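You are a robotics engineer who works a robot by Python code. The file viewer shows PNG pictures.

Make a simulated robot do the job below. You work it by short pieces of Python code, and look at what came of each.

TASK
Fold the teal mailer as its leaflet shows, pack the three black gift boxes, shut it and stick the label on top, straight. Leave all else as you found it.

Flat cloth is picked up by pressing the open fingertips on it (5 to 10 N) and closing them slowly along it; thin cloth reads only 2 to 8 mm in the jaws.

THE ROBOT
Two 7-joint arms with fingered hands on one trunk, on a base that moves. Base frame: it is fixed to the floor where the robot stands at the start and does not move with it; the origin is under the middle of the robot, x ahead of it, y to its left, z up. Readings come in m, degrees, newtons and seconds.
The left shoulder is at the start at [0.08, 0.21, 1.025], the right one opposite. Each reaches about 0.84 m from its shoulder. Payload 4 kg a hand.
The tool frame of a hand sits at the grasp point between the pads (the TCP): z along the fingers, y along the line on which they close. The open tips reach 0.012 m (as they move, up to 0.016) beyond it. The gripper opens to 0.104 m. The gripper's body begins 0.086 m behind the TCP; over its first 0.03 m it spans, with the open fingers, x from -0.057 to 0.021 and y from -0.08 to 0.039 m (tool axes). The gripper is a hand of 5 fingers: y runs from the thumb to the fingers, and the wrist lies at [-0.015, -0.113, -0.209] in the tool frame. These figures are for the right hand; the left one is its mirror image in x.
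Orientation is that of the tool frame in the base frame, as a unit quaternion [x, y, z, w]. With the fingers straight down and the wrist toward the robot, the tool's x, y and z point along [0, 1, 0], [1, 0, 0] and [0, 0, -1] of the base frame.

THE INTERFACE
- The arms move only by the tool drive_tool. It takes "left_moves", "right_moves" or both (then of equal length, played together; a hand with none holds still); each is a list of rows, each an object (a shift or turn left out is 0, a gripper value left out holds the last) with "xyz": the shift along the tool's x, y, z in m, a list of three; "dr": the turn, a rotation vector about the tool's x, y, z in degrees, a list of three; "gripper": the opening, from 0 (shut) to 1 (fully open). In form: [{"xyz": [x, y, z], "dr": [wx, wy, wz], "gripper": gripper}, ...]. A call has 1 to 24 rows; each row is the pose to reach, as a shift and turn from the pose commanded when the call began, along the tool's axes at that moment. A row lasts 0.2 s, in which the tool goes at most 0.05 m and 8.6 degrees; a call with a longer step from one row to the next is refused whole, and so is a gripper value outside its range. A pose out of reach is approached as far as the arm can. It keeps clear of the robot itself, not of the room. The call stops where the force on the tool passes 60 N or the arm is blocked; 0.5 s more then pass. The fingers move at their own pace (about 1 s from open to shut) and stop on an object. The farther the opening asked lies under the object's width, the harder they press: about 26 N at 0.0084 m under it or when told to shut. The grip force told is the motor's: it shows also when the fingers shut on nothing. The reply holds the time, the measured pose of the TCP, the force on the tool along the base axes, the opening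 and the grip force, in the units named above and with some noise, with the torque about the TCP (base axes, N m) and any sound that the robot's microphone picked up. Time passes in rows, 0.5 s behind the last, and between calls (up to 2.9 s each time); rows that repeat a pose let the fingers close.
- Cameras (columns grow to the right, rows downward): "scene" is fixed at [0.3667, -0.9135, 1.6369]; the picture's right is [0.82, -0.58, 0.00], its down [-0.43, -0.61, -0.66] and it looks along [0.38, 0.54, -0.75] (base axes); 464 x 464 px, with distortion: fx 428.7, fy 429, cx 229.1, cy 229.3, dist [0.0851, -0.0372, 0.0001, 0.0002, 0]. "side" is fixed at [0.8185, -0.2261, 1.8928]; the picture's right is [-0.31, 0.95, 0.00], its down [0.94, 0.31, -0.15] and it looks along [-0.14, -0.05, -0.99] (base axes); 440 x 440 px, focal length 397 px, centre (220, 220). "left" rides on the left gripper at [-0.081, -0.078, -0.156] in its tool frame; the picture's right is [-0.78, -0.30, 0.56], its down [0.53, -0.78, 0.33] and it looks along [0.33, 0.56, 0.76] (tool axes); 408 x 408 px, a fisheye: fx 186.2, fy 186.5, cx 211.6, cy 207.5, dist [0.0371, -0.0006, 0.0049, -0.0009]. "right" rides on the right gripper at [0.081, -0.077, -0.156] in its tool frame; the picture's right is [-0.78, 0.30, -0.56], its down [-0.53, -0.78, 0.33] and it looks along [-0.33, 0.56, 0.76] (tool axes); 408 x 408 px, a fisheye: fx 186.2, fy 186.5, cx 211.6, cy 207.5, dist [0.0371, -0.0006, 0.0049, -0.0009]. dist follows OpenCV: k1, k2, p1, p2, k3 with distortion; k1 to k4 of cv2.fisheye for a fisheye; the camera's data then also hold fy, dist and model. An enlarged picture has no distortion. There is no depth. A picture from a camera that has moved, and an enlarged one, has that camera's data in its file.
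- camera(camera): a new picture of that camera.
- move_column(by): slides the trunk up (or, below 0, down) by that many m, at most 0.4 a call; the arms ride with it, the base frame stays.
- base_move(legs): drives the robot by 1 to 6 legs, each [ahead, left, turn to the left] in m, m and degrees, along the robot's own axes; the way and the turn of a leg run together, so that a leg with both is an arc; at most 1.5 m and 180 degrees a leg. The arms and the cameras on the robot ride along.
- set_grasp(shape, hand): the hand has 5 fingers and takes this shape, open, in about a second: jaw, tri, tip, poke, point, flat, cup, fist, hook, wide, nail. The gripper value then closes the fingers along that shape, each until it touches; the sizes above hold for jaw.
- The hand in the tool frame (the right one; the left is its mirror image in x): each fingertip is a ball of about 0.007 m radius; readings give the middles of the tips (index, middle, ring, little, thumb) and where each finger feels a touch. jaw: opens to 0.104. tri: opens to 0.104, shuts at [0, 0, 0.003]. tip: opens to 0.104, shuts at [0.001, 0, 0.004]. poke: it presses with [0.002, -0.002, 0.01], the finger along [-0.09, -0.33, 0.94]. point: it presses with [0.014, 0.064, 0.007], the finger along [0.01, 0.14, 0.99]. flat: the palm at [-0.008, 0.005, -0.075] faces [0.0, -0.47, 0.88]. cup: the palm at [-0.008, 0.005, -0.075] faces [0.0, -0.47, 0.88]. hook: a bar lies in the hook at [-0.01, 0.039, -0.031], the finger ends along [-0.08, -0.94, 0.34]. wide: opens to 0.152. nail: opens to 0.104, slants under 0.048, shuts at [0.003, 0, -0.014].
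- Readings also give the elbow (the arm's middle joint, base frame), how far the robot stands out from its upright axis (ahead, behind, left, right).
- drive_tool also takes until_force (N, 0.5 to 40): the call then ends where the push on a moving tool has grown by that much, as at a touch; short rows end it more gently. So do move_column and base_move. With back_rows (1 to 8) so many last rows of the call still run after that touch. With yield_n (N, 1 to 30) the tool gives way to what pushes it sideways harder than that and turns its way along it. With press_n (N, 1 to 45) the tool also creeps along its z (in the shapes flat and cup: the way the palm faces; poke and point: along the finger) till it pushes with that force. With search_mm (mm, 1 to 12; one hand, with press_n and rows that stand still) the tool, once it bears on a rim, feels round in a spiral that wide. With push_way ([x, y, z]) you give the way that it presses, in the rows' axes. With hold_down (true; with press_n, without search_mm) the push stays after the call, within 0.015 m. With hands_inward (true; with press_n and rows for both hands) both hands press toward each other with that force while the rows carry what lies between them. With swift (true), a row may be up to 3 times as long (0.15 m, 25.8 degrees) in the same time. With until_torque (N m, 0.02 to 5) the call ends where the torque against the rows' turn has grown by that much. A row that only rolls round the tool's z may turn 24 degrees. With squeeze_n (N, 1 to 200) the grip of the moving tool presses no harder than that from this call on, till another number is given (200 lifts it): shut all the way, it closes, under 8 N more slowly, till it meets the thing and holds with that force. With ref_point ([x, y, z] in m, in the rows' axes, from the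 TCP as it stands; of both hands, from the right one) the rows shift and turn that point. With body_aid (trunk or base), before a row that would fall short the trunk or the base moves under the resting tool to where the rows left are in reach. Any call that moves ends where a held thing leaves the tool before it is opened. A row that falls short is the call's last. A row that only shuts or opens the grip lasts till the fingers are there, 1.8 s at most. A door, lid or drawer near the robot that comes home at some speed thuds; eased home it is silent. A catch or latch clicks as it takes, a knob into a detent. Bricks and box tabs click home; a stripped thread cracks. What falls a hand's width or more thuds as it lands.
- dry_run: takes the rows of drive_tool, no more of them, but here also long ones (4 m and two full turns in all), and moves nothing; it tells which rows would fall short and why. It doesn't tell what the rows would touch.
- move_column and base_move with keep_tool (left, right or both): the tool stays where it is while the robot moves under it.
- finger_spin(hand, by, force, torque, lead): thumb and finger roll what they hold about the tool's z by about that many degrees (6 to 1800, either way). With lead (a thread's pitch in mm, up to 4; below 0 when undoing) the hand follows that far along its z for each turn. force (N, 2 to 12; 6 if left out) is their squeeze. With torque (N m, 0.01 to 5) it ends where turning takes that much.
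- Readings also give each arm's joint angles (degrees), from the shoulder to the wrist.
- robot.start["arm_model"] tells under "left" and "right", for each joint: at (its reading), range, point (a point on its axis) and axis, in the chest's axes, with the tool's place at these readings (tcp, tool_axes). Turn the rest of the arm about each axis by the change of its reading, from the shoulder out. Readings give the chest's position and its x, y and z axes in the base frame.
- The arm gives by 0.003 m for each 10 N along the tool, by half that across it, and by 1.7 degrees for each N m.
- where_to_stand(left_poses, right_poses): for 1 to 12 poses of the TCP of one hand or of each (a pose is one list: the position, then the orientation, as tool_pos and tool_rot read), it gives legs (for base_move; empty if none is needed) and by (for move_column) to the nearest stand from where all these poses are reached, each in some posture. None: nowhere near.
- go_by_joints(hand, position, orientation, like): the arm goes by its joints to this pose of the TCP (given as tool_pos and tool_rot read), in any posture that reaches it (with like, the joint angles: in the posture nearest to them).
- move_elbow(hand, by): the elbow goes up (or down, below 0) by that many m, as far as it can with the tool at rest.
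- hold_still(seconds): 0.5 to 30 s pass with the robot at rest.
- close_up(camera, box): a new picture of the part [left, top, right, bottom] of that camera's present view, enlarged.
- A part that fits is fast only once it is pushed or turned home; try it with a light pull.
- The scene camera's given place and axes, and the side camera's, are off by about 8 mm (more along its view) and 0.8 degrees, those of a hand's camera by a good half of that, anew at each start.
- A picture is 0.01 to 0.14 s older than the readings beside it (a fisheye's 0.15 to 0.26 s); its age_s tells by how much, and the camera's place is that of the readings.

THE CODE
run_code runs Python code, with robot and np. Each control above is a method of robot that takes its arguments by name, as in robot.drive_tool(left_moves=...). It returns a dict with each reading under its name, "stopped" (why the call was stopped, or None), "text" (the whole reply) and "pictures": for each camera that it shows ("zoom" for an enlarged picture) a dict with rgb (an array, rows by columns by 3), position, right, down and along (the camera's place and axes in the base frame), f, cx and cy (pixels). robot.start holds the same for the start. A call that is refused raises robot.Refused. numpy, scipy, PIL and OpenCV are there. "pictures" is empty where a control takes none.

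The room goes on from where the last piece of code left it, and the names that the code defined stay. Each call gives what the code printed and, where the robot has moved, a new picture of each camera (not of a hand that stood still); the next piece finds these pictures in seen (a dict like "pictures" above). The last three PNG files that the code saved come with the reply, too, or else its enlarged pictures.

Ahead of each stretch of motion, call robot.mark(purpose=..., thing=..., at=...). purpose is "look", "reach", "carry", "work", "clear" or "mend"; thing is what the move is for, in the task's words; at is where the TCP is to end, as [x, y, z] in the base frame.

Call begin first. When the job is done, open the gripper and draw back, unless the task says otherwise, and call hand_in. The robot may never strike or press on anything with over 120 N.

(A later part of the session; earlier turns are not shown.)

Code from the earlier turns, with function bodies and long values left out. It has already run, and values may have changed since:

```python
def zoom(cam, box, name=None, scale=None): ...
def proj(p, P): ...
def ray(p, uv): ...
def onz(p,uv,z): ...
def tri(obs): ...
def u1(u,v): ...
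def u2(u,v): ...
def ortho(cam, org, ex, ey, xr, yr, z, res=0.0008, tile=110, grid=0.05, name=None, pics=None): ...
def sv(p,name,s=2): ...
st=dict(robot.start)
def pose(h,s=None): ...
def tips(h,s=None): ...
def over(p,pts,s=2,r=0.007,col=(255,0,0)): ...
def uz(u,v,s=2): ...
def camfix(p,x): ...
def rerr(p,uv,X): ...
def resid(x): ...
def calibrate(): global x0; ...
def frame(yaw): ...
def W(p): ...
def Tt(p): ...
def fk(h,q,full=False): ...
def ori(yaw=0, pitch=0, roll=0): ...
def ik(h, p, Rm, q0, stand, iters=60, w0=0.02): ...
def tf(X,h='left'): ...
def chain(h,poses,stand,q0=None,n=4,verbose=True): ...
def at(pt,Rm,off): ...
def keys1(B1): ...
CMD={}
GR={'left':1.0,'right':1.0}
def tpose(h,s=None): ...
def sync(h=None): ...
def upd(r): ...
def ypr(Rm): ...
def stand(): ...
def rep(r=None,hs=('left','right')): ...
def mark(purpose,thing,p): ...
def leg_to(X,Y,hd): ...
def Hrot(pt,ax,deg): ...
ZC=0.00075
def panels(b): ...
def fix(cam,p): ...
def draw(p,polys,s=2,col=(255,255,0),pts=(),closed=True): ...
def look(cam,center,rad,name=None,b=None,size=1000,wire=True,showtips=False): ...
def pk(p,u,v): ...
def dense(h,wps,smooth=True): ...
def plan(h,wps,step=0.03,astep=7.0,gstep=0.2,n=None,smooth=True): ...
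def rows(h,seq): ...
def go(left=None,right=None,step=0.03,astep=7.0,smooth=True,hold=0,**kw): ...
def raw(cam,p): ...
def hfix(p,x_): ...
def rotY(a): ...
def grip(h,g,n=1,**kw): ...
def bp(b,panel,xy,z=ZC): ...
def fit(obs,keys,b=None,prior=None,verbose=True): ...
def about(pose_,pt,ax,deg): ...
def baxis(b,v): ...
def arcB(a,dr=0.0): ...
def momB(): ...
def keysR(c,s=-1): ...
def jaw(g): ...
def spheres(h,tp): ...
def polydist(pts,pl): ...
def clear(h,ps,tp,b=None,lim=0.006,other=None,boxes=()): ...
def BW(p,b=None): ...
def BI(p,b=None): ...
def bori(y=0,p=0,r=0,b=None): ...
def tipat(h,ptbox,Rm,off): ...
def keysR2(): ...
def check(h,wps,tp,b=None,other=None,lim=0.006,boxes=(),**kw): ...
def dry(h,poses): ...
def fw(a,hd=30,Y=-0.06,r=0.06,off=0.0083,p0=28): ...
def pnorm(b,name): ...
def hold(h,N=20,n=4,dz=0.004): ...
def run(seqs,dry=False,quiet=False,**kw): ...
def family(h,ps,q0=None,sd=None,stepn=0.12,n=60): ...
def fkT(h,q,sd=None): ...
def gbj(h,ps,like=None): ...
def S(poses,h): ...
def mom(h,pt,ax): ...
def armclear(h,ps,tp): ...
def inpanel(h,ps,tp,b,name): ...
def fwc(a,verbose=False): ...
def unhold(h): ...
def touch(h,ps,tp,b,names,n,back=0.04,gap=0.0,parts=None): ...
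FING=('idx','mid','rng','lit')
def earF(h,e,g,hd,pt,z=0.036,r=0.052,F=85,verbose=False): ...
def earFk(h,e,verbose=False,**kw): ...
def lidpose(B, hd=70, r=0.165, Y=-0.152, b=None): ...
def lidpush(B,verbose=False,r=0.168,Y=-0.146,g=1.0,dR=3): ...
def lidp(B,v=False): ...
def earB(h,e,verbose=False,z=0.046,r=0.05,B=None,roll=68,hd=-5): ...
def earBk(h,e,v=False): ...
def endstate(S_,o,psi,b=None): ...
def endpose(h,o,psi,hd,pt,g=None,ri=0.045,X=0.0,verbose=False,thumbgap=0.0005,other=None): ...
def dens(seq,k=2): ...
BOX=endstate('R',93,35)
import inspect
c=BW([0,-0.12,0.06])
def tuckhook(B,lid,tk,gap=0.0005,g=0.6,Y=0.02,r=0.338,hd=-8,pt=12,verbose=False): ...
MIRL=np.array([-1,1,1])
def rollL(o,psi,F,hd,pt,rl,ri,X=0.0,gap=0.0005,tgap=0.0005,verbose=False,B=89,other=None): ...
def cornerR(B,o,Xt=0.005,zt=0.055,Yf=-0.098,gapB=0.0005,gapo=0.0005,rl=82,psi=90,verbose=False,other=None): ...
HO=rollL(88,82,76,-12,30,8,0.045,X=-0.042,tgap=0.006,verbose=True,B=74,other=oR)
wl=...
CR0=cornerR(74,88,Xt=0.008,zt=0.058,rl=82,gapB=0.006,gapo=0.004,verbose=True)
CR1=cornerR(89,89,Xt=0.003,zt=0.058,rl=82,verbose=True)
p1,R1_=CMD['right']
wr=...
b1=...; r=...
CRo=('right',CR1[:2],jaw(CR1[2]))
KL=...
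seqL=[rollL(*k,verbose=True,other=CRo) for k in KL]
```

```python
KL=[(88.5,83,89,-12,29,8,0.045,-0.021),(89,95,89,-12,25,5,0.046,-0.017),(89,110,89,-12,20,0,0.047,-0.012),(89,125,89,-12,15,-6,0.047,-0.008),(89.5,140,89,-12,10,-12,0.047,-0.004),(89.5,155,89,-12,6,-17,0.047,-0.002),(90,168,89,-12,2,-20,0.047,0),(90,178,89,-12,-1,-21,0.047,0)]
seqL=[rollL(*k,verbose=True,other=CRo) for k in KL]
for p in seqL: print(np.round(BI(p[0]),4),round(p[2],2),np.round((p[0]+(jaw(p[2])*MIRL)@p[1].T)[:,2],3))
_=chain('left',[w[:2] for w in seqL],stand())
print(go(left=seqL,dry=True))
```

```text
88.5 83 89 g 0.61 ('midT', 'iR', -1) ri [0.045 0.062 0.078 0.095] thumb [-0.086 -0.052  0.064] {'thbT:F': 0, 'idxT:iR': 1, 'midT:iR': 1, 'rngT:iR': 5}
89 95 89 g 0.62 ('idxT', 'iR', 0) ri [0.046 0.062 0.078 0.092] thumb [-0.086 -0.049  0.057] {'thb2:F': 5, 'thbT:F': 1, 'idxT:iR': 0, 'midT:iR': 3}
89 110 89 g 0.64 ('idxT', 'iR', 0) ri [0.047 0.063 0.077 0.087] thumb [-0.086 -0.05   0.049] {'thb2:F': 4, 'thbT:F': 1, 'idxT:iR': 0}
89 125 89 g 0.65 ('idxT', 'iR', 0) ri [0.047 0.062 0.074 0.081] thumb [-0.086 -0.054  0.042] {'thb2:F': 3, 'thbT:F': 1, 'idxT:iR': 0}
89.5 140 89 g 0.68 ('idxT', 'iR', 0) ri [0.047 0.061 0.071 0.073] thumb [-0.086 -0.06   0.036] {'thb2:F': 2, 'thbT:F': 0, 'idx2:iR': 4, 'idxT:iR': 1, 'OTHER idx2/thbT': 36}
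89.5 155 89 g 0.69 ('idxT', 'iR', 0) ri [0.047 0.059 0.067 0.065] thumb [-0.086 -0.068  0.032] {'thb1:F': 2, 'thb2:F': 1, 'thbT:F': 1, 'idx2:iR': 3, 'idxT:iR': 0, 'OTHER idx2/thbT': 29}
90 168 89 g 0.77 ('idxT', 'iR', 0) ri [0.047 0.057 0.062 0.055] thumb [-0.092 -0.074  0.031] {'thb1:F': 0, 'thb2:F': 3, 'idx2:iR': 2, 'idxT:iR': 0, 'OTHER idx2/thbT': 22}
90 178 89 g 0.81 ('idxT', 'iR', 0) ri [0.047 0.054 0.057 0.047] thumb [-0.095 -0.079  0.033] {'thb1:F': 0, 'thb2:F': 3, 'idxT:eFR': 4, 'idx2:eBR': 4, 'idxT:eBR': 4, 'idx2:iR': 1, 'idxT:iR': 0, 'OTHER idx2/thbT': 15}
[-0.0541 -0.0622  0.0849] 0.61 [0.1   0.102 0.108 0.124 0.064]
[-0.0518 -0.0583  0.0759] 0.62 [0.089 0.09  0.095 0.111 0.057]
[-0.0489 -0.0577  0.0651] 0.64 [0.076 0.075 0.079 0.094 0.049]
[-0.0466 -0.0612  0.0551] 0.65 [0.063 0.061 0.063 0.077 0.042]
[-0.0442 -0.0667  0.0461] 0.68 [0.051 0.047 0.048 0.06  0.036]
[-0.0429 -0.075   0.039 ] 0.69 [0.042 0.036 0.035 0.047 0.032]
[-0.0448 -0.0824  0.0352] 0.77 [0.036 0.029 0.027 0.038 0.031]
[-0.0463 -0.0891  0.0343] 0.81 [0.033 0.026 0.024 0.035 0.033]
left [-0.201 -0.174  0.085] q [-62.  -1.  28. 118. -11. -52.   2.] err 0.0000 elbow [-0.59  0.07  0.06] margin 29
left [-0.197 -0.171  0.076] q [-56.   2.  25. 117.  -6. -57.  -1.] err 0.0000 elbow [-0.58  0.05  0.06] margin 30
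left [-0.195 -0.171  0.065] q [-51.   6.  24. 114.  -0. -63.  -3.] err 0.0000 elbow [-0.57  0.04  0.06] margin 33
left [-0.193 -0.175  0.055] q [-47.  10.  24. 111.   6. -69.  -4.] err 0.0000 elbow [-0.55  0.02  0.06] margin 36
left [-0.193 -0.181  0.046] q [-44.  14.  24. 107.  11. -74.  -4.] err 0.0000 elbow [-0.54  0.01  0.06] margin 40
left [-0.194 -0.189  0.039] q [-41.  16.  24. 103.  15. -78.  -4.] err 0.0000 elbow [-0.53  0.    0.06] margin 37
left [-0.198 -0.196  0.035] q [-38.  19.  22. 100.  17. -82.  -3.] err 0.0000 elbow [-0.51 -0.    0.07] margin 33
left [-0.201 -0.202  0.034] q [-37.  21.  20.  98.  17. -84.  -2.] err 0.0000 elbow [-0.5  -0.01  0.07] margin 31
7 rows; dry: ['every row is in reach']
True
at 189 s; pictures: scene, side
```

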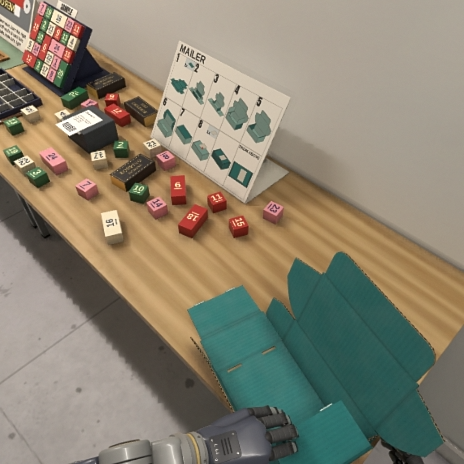

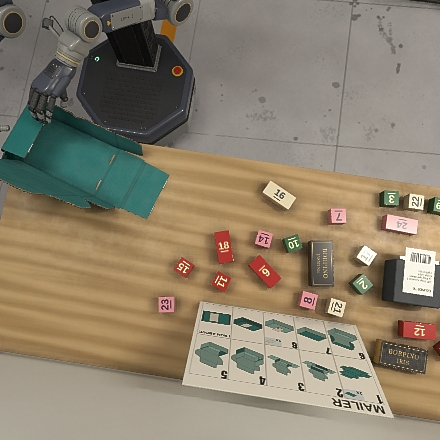

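```python
KL[5]=(89.5,155,89,-12,8,-17,0.047,-0.002); KL[6]=(90,168,89,-12,7,-20,0.047,0); KL[7]=(90,178,89,-12,7,-21,0.047,0)
seqL=[rollL(*k,verbose=(i>4),other=CRo) for i,k in enumerate(KL)]
sync()
sr=plan('right',[CR0],n=3)+dens([CR0,CR1],4)[1:]
L0=(CMD['left'][0],CMD['left'][1],GR['left'])
sl=[L0]*2+dens([L0,seqL[0]],5)[1:]
if run({'left':list(sl),'right':list(sr)},dry=True):
    mark('work','front and back walls of the mailer',CR1[0])
    r=run({'left':list(sl),'right':list(sr)})
    b1=endstate('R',89,83,dict(BOX,F=89,B=89))
    pa=look('side',c,0.17,'a.png',b=b1,showtips=True); pl=look('left',BW([-0.03,-0.08,0.07]),0.13,'b.png',b=b1,showtips=True); pr=look('right',BW([0.02,-0.11,0.06]),0.12,'c.png',b=b1,showtips=True)
```

```text
89.5 155 89 g 0.69 ('idxT', 'iR', 0) ri [0.047 0.059 0.067 0.065] thumb [-0.086 -0.069  0.03 ] {'thb1:F': 2, 'thb2:F': 2, 'thbT:F': 1, 'idx2:iR': 3, 'idxT:iR': 0, 'OTHER idx2/thbT': 29}
90 168 89 g 0.76 ('idxT', 'iR', 0) ri [0.047 0.057 0.062 0.056] thumb [-0.091 -0.077  0.024] {'thb1:F': 0, 'idx2:iR': 2, 'idxT:iR': 0, 'OTHER idx2/thbT': 22}
90 178 89 g 0.79 ('idxT', 'iR', 0) ri [0.047 0.054 0.057 0.047] thumb [-0.094 -0.084  0.02 ] {'thb1:F': 1, 'idxT:eFR': 4, 'idx2:eBR': 4, 'idxT:eBR': 4, 'idx2:iR': 1, 'idxT:iR': 0, 'OTHER idx2/thbT': 16}
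7 rows; dry: ['every row is in reach']
t 191.1 stopped: None ['left_touch: [-, [0.0149, 0.0391, 0.0122], -, -, [0.001, -0.037, 0.006]]', 'right_touch: [[0.0056, 0.0217, 0.0056], -, -, -, [0.0051, -0.0145, 0.0098]]', "left joints allow a turn about the tool's z of: [100.0, -220.0]", "right joints allow a turn about the tool's z of: [140.0, -70.0]"]
   left [-0.2042 -0.1745  0.0857] [-29.4  29.3   7.9] F [-2.3  1.5  0.5] open 0.0665 ff 5.2 q [-66, -2, 31, 119, -10, -51, 2]
   right [-0.12   -0.2572  0.0607] [ 5.4  1.5 82.1] F [ 3.8 -1.9  0.4] open 0.0375 ff 5.1 q [-1, 18, 24, 71, 77, -78, -6]
at 191 s; pictures: scene, right, left, side, a.png, b.png, c.png
```

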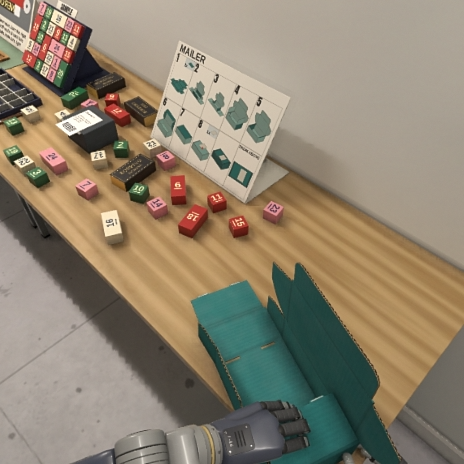

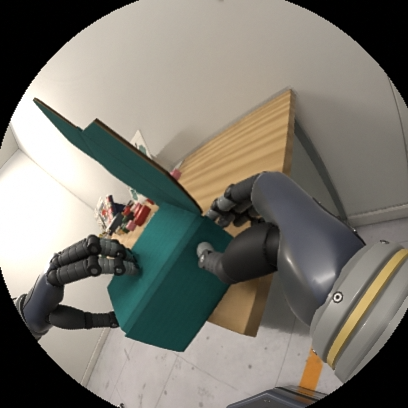

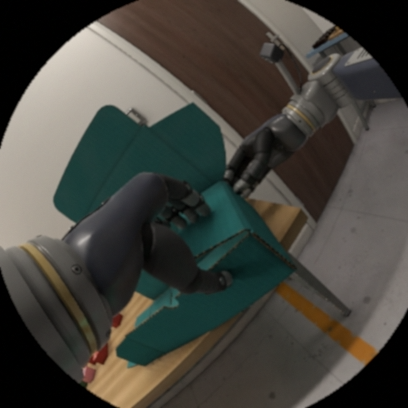

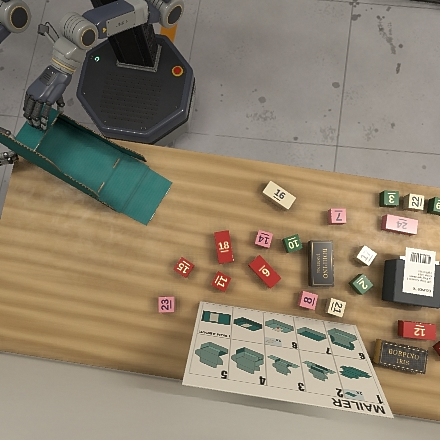

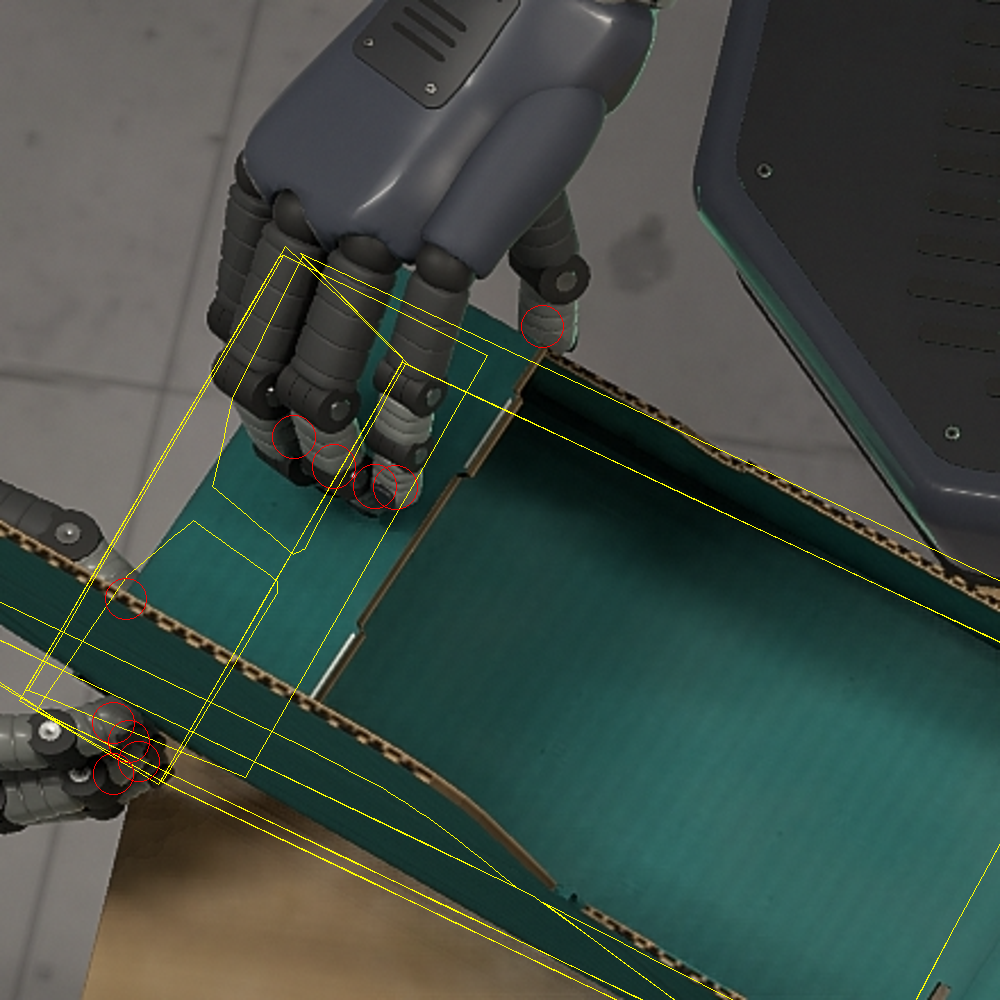

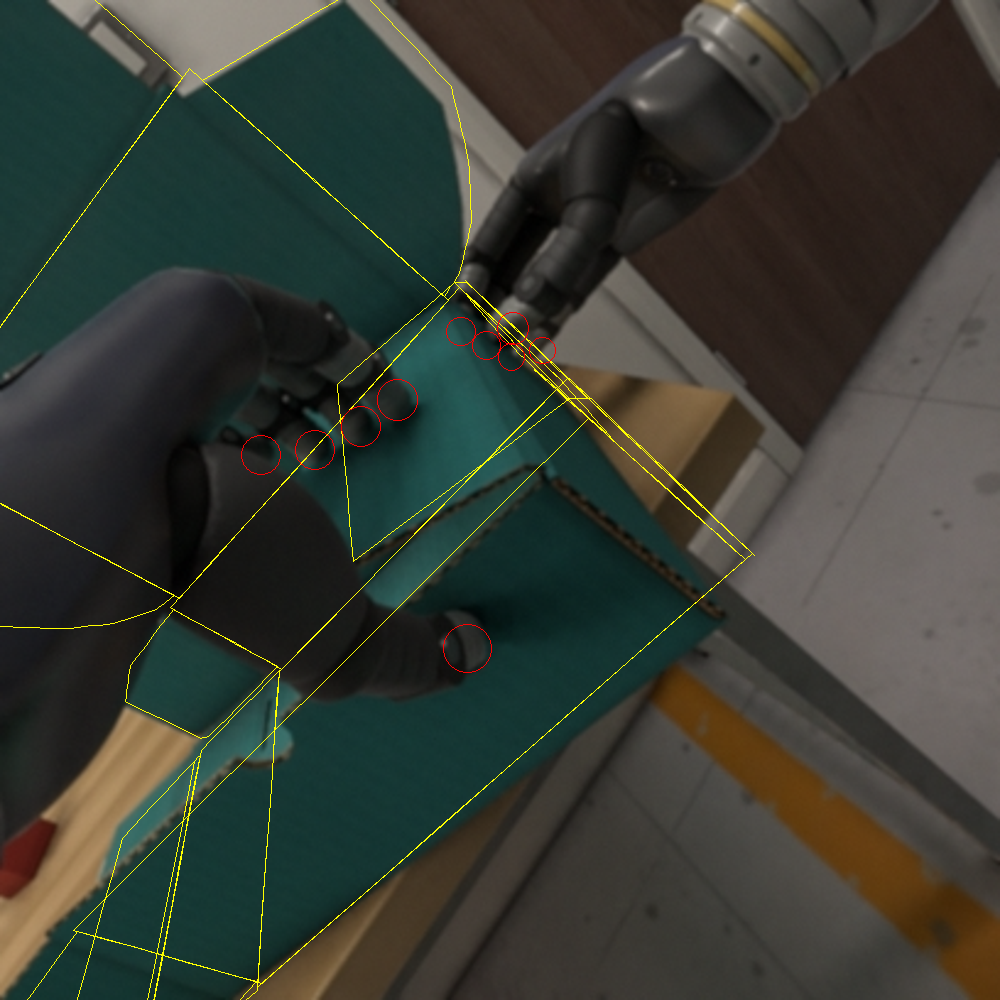

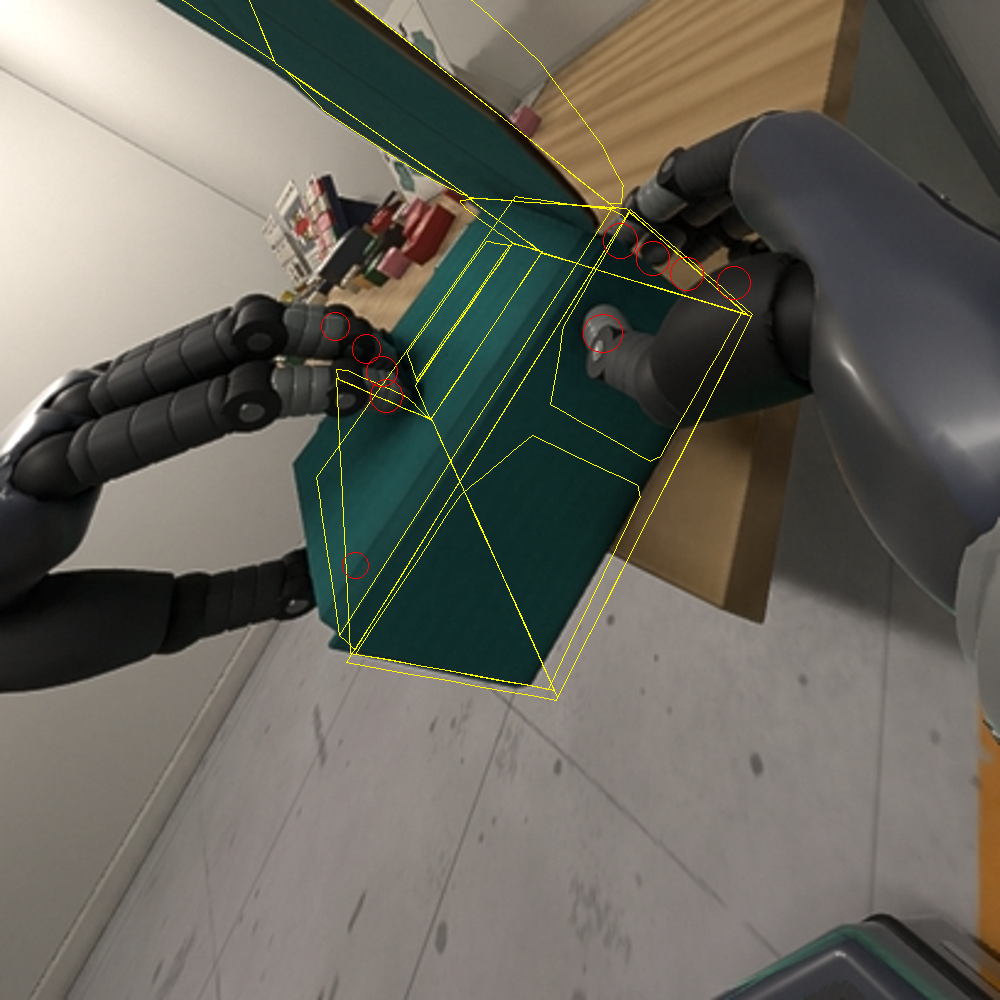

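```python
print(st['last']['text'])
pa=look('side',BW([0,0.08,0.03]),0.25,'a.png',wire=False); pb=look('scene',BW([0,0.05,0.03]),0.25,'b.png',wire=False)
```

```text
time: 191.1
left_tool_pos: [0.5514, -0.7923, 0.8884]
left_tool_rot: [0.798, 0.543, 0.2, 0.168]
left_force: [-2.5, 1.1, 0.5]
left_ft_torque: [0.05, 0.05, -0.03]
left_opening: 0.0665
left_finger_force: 5.2
left_shape: jaw
left_fingertips: [[-0.0056, 0.0392, 0.0041], [0.0111, 0.0388, 0.0039], [0.0289, 0.0385, -0.0008], [0.0436, 0.0417, -0.0123], [-0.0001, -0.0433, 0.0024]]
left_touch: [-, [0.0149, 0.0391, 0.0122], -, -, [0.001, -0.037, 0.006]]
left_joint angles: [-65.5, -1.7, 31.1, 118.8, -9.9, -51.4, 2.0]
left_elbow: [0.1281, -0.6159, 0.8587]
right_tool_pos: [0.6485, -0.8593, 0.8634]
right_tool_rot: [0.464, 0.594, 0.406, -0.516]
right_force: [4.1, -1.2, 0.4]
right_ft_torque: [-0.02, -0.01, -0.05]
right_opening: 0.0375
right_finger_force: 5.1
right_shape: jaw
right_fingertips: [[0.0053, 0.0268, 0.004], [-0.0109, 0.0275, 0.0028], [-0.0275, 0.0289, 0.0003], [-0.0425, 0.0298, -0.0121], [0.001, -0.0125, 0.0]]
right_touch: [[0.0056, 0.0217, 0.0056], -, -, -, [0.0051, -0.0145, 0.0098]]
right_joint angles: [-0.9, 17.9, 23.7, 71.1, 77.2, -78.2, -6.1]
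right_elbow: [0.291, -1.0275, 0.8679]
left joints allow a turn about the tool's z of: [100.0, -220.0]
right joints allow a turn about the tool's z of: [140.0, -70.0]
trunk travel left (down, up): [-0.536, 0.304]
robot x, y, heading: [0.1089, -0.8539, 9.4]
stands out: [0.599, 0.27, 0.299, 0.365]
chest position: [0.1096, -0.8529, 1.1603]
chest axes: [[0.9859, 0.1671, -0.0018], [-0.1671, 0.9859, 0.0003], [0.0019, 0.0, 1.0]]
at 191 s; pictures: a.png, b.png
```

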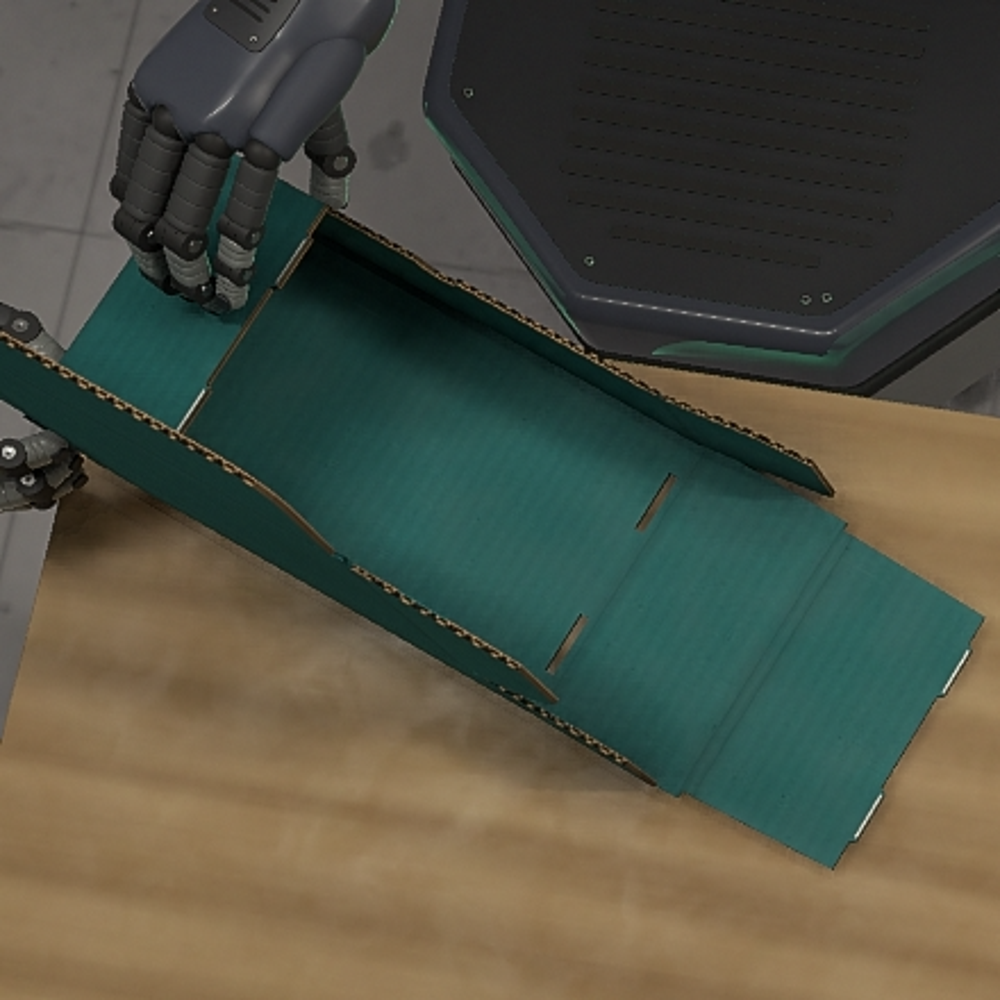

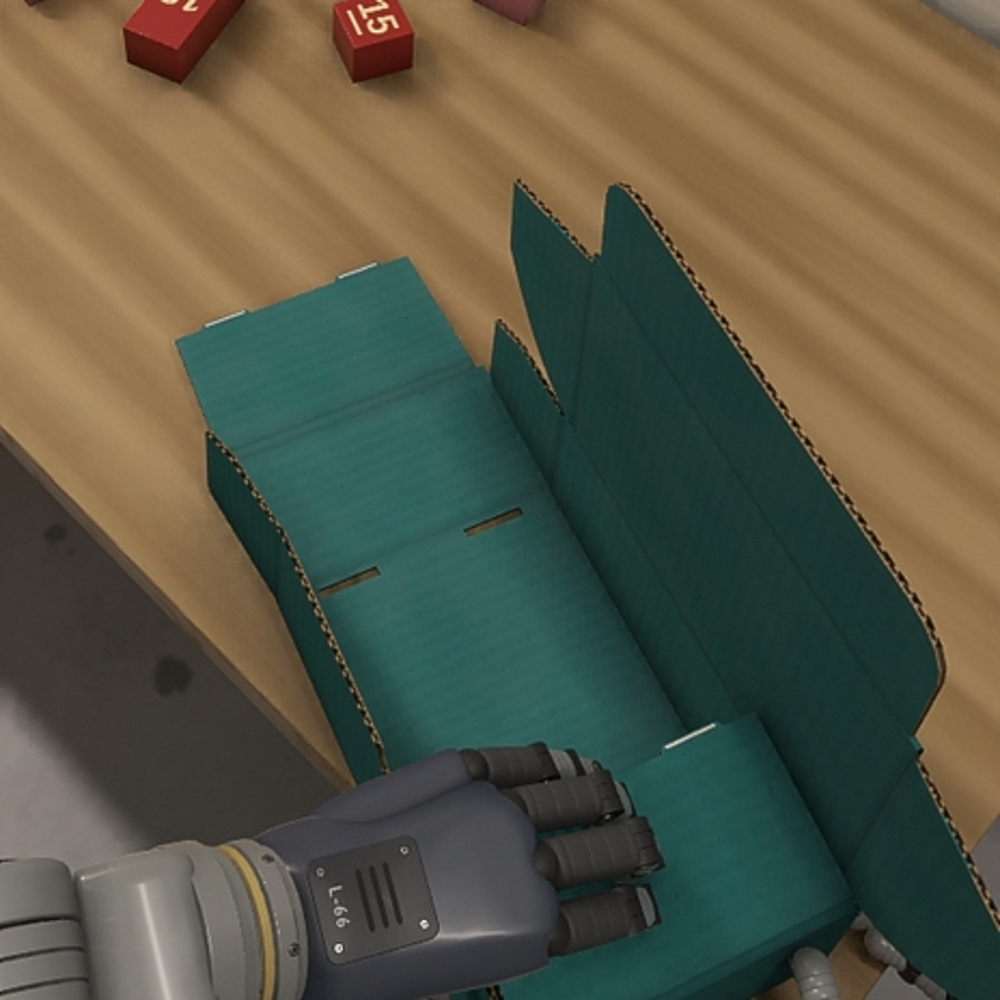

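```python
obs=[(pa,(984,618),'iL',(-0.0705,0.283)),(pa,(833,869),'iL',(0.0705,0.283)),(pa,(674,476),'base',(-0.0555,0.116)),(pa,(640,529),'base',(-0.0245,0.116)),(pa,(584,616),'base',(0.0245,0.116)),(pa,(551,672),'base',(0.0555,0.116)),
(pb,(176,342),'iL',(-0.0705,0.283)),(pb,(407,257),'iL',(0.0705,0.283)),(pb,(521,512),'base',(0.0555,0.116)),(pb,(466,532),'base',(0.0245,0.116)),(pb,(378,570),'base',(-0.0245,0.116)),
(pa,(328,209),'iR',(-0.0705,-0.283)),(pb,(755,713),'iR',(0.0705,-0.283)),(pl,(355,562),'iR',(-0.0705,-0.283)),(pl,(535,467),'iR',(-0.074,-0.207)),(pl,(554,480),'oR',(-0.0775,-0.201)),(pl,(724,615),'base',(-0.0765,-0.1225)),
(pr,(293,463),'iR',(-0.0705,-0.283)),(pr,(330,646),'oR',(-0.0775,-0.201)),(pr,(528,687),'base',(-0.0765,-0.1225)),
(pa,(812,460),'eFL',(-0.136,0.1915)),(pb,(210,432),'eFL',(-0.136,0.1915)),(pb,(499,320),'eBL',(0.136,0.1915)),(pb,(563,415),'eBL',(0.1525,0.1197)),(pb,(918,748),'lid',(0.3035,-0.1115)),(pb,(597,258),'lid',(0.3035,0.1115)),(pa,(345,560),'lid',(0.3035,0.1115))]
b1=fit(obs,['x','y','yaw','F','B','lid','oR','iR','eFL'],dict(BOX,F=89,B=89,oR=90,sR=40,iR=42,yaw=-22))
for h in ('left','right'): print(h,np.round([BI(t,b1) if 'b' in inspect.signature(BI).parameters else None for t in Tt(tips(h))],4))
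print(np.round(inpanel('left',tpose('left'),np.array(st['left_fingertips'])*MIRL,b1,'iR'),4))
pl=look('left',BW([-0.03,-0.08,0.07]),0.13,'a.png',b=b1,showtips=True); pr=look('right',BW([0.02,-0.11,0.06]),0.12,'b.png',b=b1,showtips=True)
```

```text
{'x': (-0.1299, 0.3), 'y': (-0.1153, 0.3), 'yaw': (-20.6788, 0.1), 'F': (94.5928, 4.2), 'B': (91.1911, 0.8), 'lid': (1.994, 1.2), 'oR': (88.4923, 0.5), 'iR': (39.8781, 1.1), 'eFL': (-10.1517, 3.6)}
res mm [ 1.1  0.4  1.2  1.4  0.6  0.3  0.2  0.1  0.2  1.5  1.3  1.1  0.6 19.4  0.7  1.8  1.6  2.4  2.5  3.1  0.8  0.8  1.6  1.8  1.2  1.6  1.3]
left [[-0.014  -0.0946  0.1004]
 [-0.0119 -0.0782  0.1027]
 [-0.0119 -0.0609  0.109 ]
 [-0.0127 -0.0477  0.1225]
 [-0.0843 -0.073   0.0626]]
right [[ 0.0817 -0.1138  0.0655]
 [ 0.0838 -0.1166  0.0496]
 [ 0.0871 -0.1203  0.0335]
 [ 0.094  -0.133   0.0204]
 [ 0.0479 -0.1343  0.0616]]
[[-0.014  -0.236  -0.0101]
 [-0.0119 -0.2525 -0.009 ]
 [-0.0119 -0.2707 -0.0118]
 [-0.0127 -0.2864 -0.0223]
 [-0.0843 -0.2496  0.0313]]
at 191 s; pictures: a.png, b.png
```

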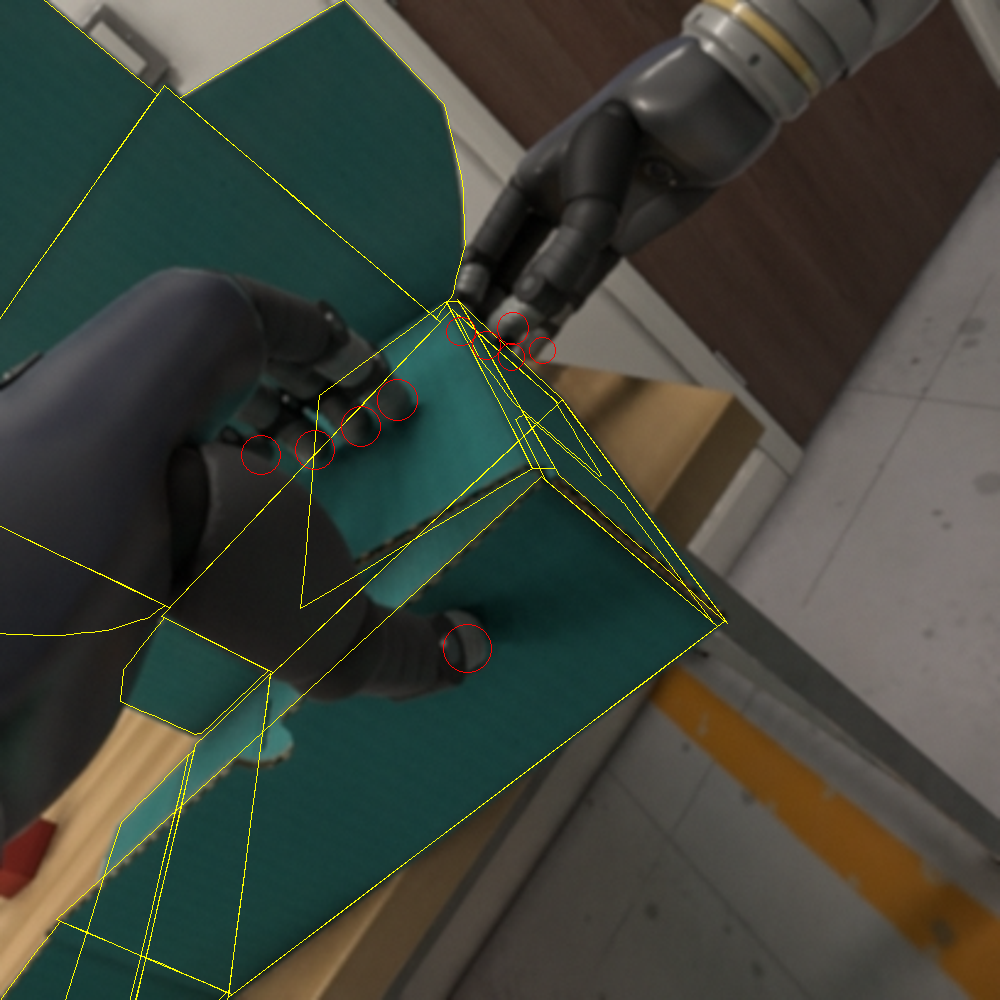

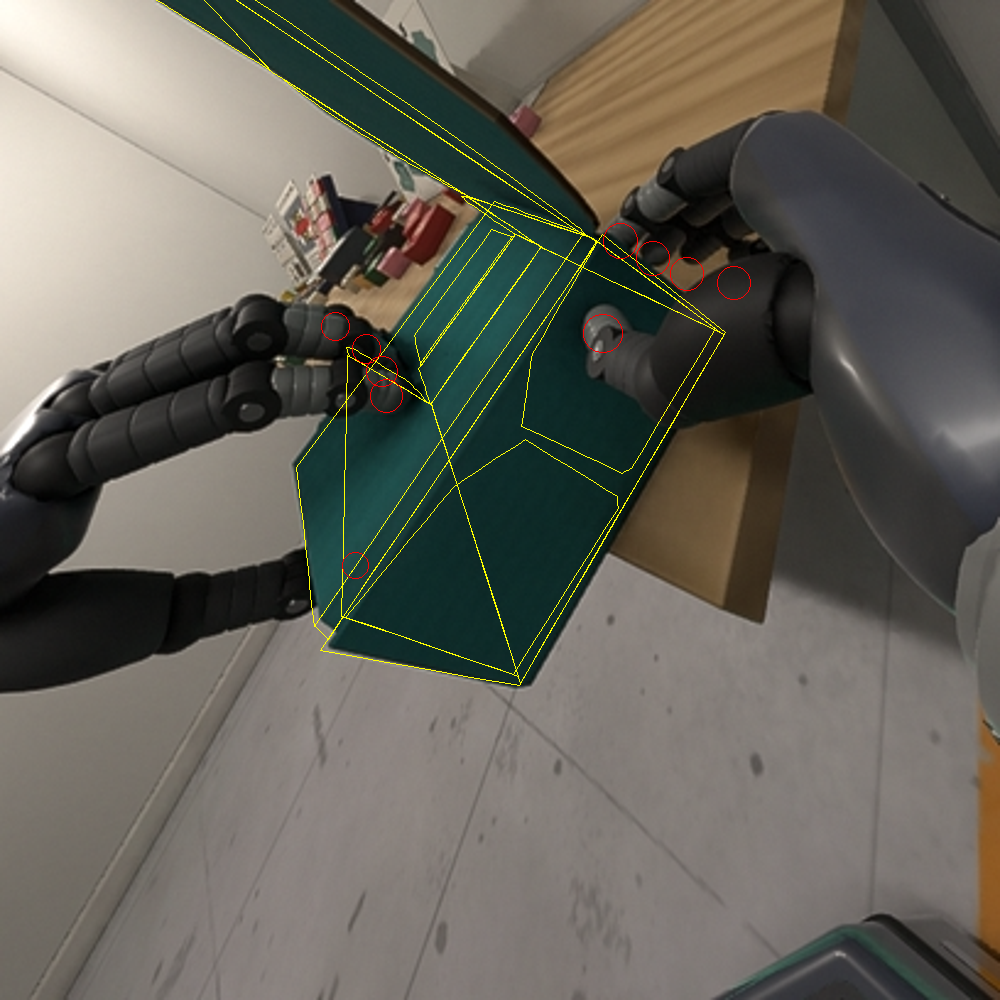

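```python
BOX.update({k:b1[k] for k in ('x','y','yaw')})
def rollLg(o,psi,F,hd,pt,rl,ri,g,verbose=False,other=None,gap=0.0005):
    b=endstate('R',o,psi,dict(BOX,F=F,B=89)); n=pnorm(b,'iR'); Rm=bori(hd,pt,rl); tp=jaw(g)
    def mk(X):
        P_=bp(b,'iR',(X,-(0.207+ri)))-n*0.0085
        return touch('left',(P_-Rm@(tp[0]*MIRL),Rm),tp,b,['iR'],n,back=0.05,gap=gap,parts=FING)
    def tg(ps):
        nm,c_,r_=spheres('left',tp); k_=[i for i,x in enumerate(nm) if x[:3]=='thb']; c_=ps[0]+c_[k_]@ps[1].T
        M=panels(b)['F'][0]; q=(np.c_[c_,np.ones(len(c_))]@np.linalg.inv(M).T)[:,:3]
        d=polydist(c_,panels(b)['F'][1])-r_[k_]-0.00075
        return -0.01 if q[-1,2]>ZC else d.min()
    lo,hi=-0.05,0.02
    for _ in range(12):
        X=(lo+hi)/2; ps,info=mk(X)
        if tg(ps)>0.0: lo=X
        else: hi=X
    if verbose: print(o,psi,F,'X %.4f'%X,info,'ri',np.round(-inpanel('left',ps,tp,b,'iR')[:4,1]-0.207,3),'thumb',np.round(BI(ps[0]+Rm@(tp[4]*MIRL)),3),clear('left',ps,tp,b,lim=0.005,other=other))
    return (ps[0],ps[1],g)
CR2=cornerR(88.5,89.5,Xt=-0.006,zt=0.054,rl=80,Yf=-0.10,gapB=0,gapo=0,verbose=True); CRo=('right',CR2[:2],jaw(CR2[2]))
gl=GR['left']
KL=[(89,80,88.5,-9,29,8,0.030),(89,95,88.5,-9,25,5,0.032),(89,110,88.5,-10,20,0,0.035),(89.5,125,88.5,-11,15,-6,0.039),(89.5,140,88.5,-12,11,-12,0.042),(89.5,155,88.5,-12,8,-17,0.044),(89.5,168,88.5,-12,6,-21,0.044),(89.5,178,88.5,-12,5,-23,0.044)]
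seqL=[rollLg(*k,gl,verbose=True,other=CRo) for k in KL]
print(np.round(BI(tpose('left')[0]),4),np.round(BI(seqL[0][0]),4)); print(np.round(BI(tpose('right')[0]),4),np.round(BI(CR2[0]),4),CR2[2])
```

```text
88.5 89.5 hd 17 g 0.79 [[0.136, -0.1, -0.007], [0.12, -0.102, -0.008], [0.104, -0.108, -0.011], [0.092, -0.128, -0.016]] {'idx2:B': 2, 'idxT:B': 0, 'mid2:B': 5, 'midT:B': 1, 'rngT:B': 4, 'thbT:eFR': 5, 'thb2:oR': 6, 'thbT:oR': 0}
89 80 88.5 X -0.0198 ('midT', 'iR', -2) ri [0.03  0.047 0.063 0.08 ] thumb [-0.086 -0.071  0.064] {'thb2:F': 5, 'thbT:F': 0, 'idxT:iR': 2, 'midT:iR': 0, 'rngT:iR': 4}
89 95 88.5 X -0.0169 ('idxT', 'iR', 0) ri [0.032 0.049 0.064 0.078] thumb [-0.086 -0.067  0.058] {'thb2:F': 4, 'thbT:F': 0, 'idxT:iR': 1, 'midT:iR': 3}
89 110 88.5 X -0.0142 ('idxT', 'iR', 0) ri [0.035 0.051 0.065 0.075] thumb [-0.086 -0.064  0.054] {'thb2:F': 3, 'thbT:F': 0, 'idxT:iR': 0, 'OTHER idxT/thbT': 39}
89.5 125 88.5 X -0.0120 ('idxT', 'iR', 0) ri [0.039 0.054 0.066 0.073] thumb [-0.086 -0.062  0.047] {'thb2:F': 3, 'thbT:F': 0, 'idxT:iR': 0, 'OTHER idxT/thbT': 37}
89.5 140 88.5 X -0.0108 ('idxT', 'iR', 0) ri [0.042 0.056 0.066 0.069] thumb [-0.086 -0.065  0.04 ] {'thb2:F': 2, 'thbT:F': 0, 'idx2:iR': 4, 'idxT:iR': 1, 'OTHER idx2/thbT': 32}
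89.5 155 88.5 X -0.0100 ('idxT', 'iR', 0) ri [0.044 0.056 0.064 0.062] thumb [-0.086 -0.072  0.033] {'thb1:F': 5, 'thb2:F': 2, 'thbT:F': 0, 'idx2:iR': 3, 'idxT:iR': 0, 'OTHER idx2/thbT': 25}
89.5 168 88.5 X -0.0097 ('idxT', 'iR', 0) ri [0.044 0.054 0.059 0.054] thumb [-0.086 -0.08   0.03 ] {'thb1:F': 1, 'thb2:F': 1, 'thbT:F': 0, 'idx2:iR': 2, 'idxT:iR': 1, 'OTHER idx2/thbT': 18}
89.5 178 88.5 X -0.0104 ('idxT', 'iR', 0) ri [0.044 0.052 0.055 0.047] thumb [-0.086 -0.087  0.028] {'thb1:F': 0, 'thb2:F': 2, 'thbT:F': 1, 'idx2:eFR': 3, 'idxT:eFR': 3, 'idx2:iR': 1, 'idxT:iR': 0, 'OTHER idx2/thbT': 12}
[-0.0486 -0.0816  0.0857] [-0.0536 -0.079   0.0847]
[ 0.0593 -0.1292  0.0607] [ 0.0413 -0.1183  0.0551] 0.786510274856143
at 191 s; pictures: none, as the robot has not moved
```

```python
sync()
R0s=(CMD['right'][0],CMD['right'][1],CR2[2]); L0=(CMD['left'][0],CMD['left'][1],gl)
sr=dens([R0s,CR2],3)[1:]; sl=dens([L0,seqL[0]],3)[1:]
if run({'left':list(sl),'right':list(sr)},dry=True):
    mark('mend','end wall of the mailer',CR2[0])
    r=run({'left':list(sl),'right':list(sr)})
    b1=endstate('R',89.5,80,dict(BOX,F=88.5,B=88.5))
    pa=look('side',BW([0,0.0,0.05]),0.22,'a.png',b=b1,showtips=True); pl=look('left',BW([-0.03,-0.08,0.07]),0.13,'b.png',b=b1,showtips=True); pr=look('right',BW([0.02,-0.11,0.06]),0.12,'c.png',b=b1,showtips=True)
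```

```text
3 rows; dry: ['every row is in reach']
t 192.3 stopped: None ['left_touch: [-, [0.0148, 0.0352, 0.0121], -, -, [0.0007, -0.0312, 0.0076]]', 'right_touch: [[0.0068, 0.0425, 0.0049], -, -, -, [0.001, -0.0475, 0.0098]]', "left joints allow a turn about the tool's z of: [100.0, -230.0]", "right joints allow a turn about the tool's z of: [160.0, -90.0]"]
   left [-0.2072 -0.1699  0.0841] [-29.5  29.    7.8] F [-0.4  0.7 -0.2] open 0.058 ff 0.3 q [-65, -3, 31, 120, -10, -52, 2]
   right [-0.1338 -0.2399  0.0537] [-3.9 -0.6 80.2] F [ 1.  -1.7  0.6] open 0.0796 ff 0.0 q [-7, 8, 23, 82, 78, -65, -3]
at 192 s; pictures: scene, right, left, side, a.png, b.png, c.png
```

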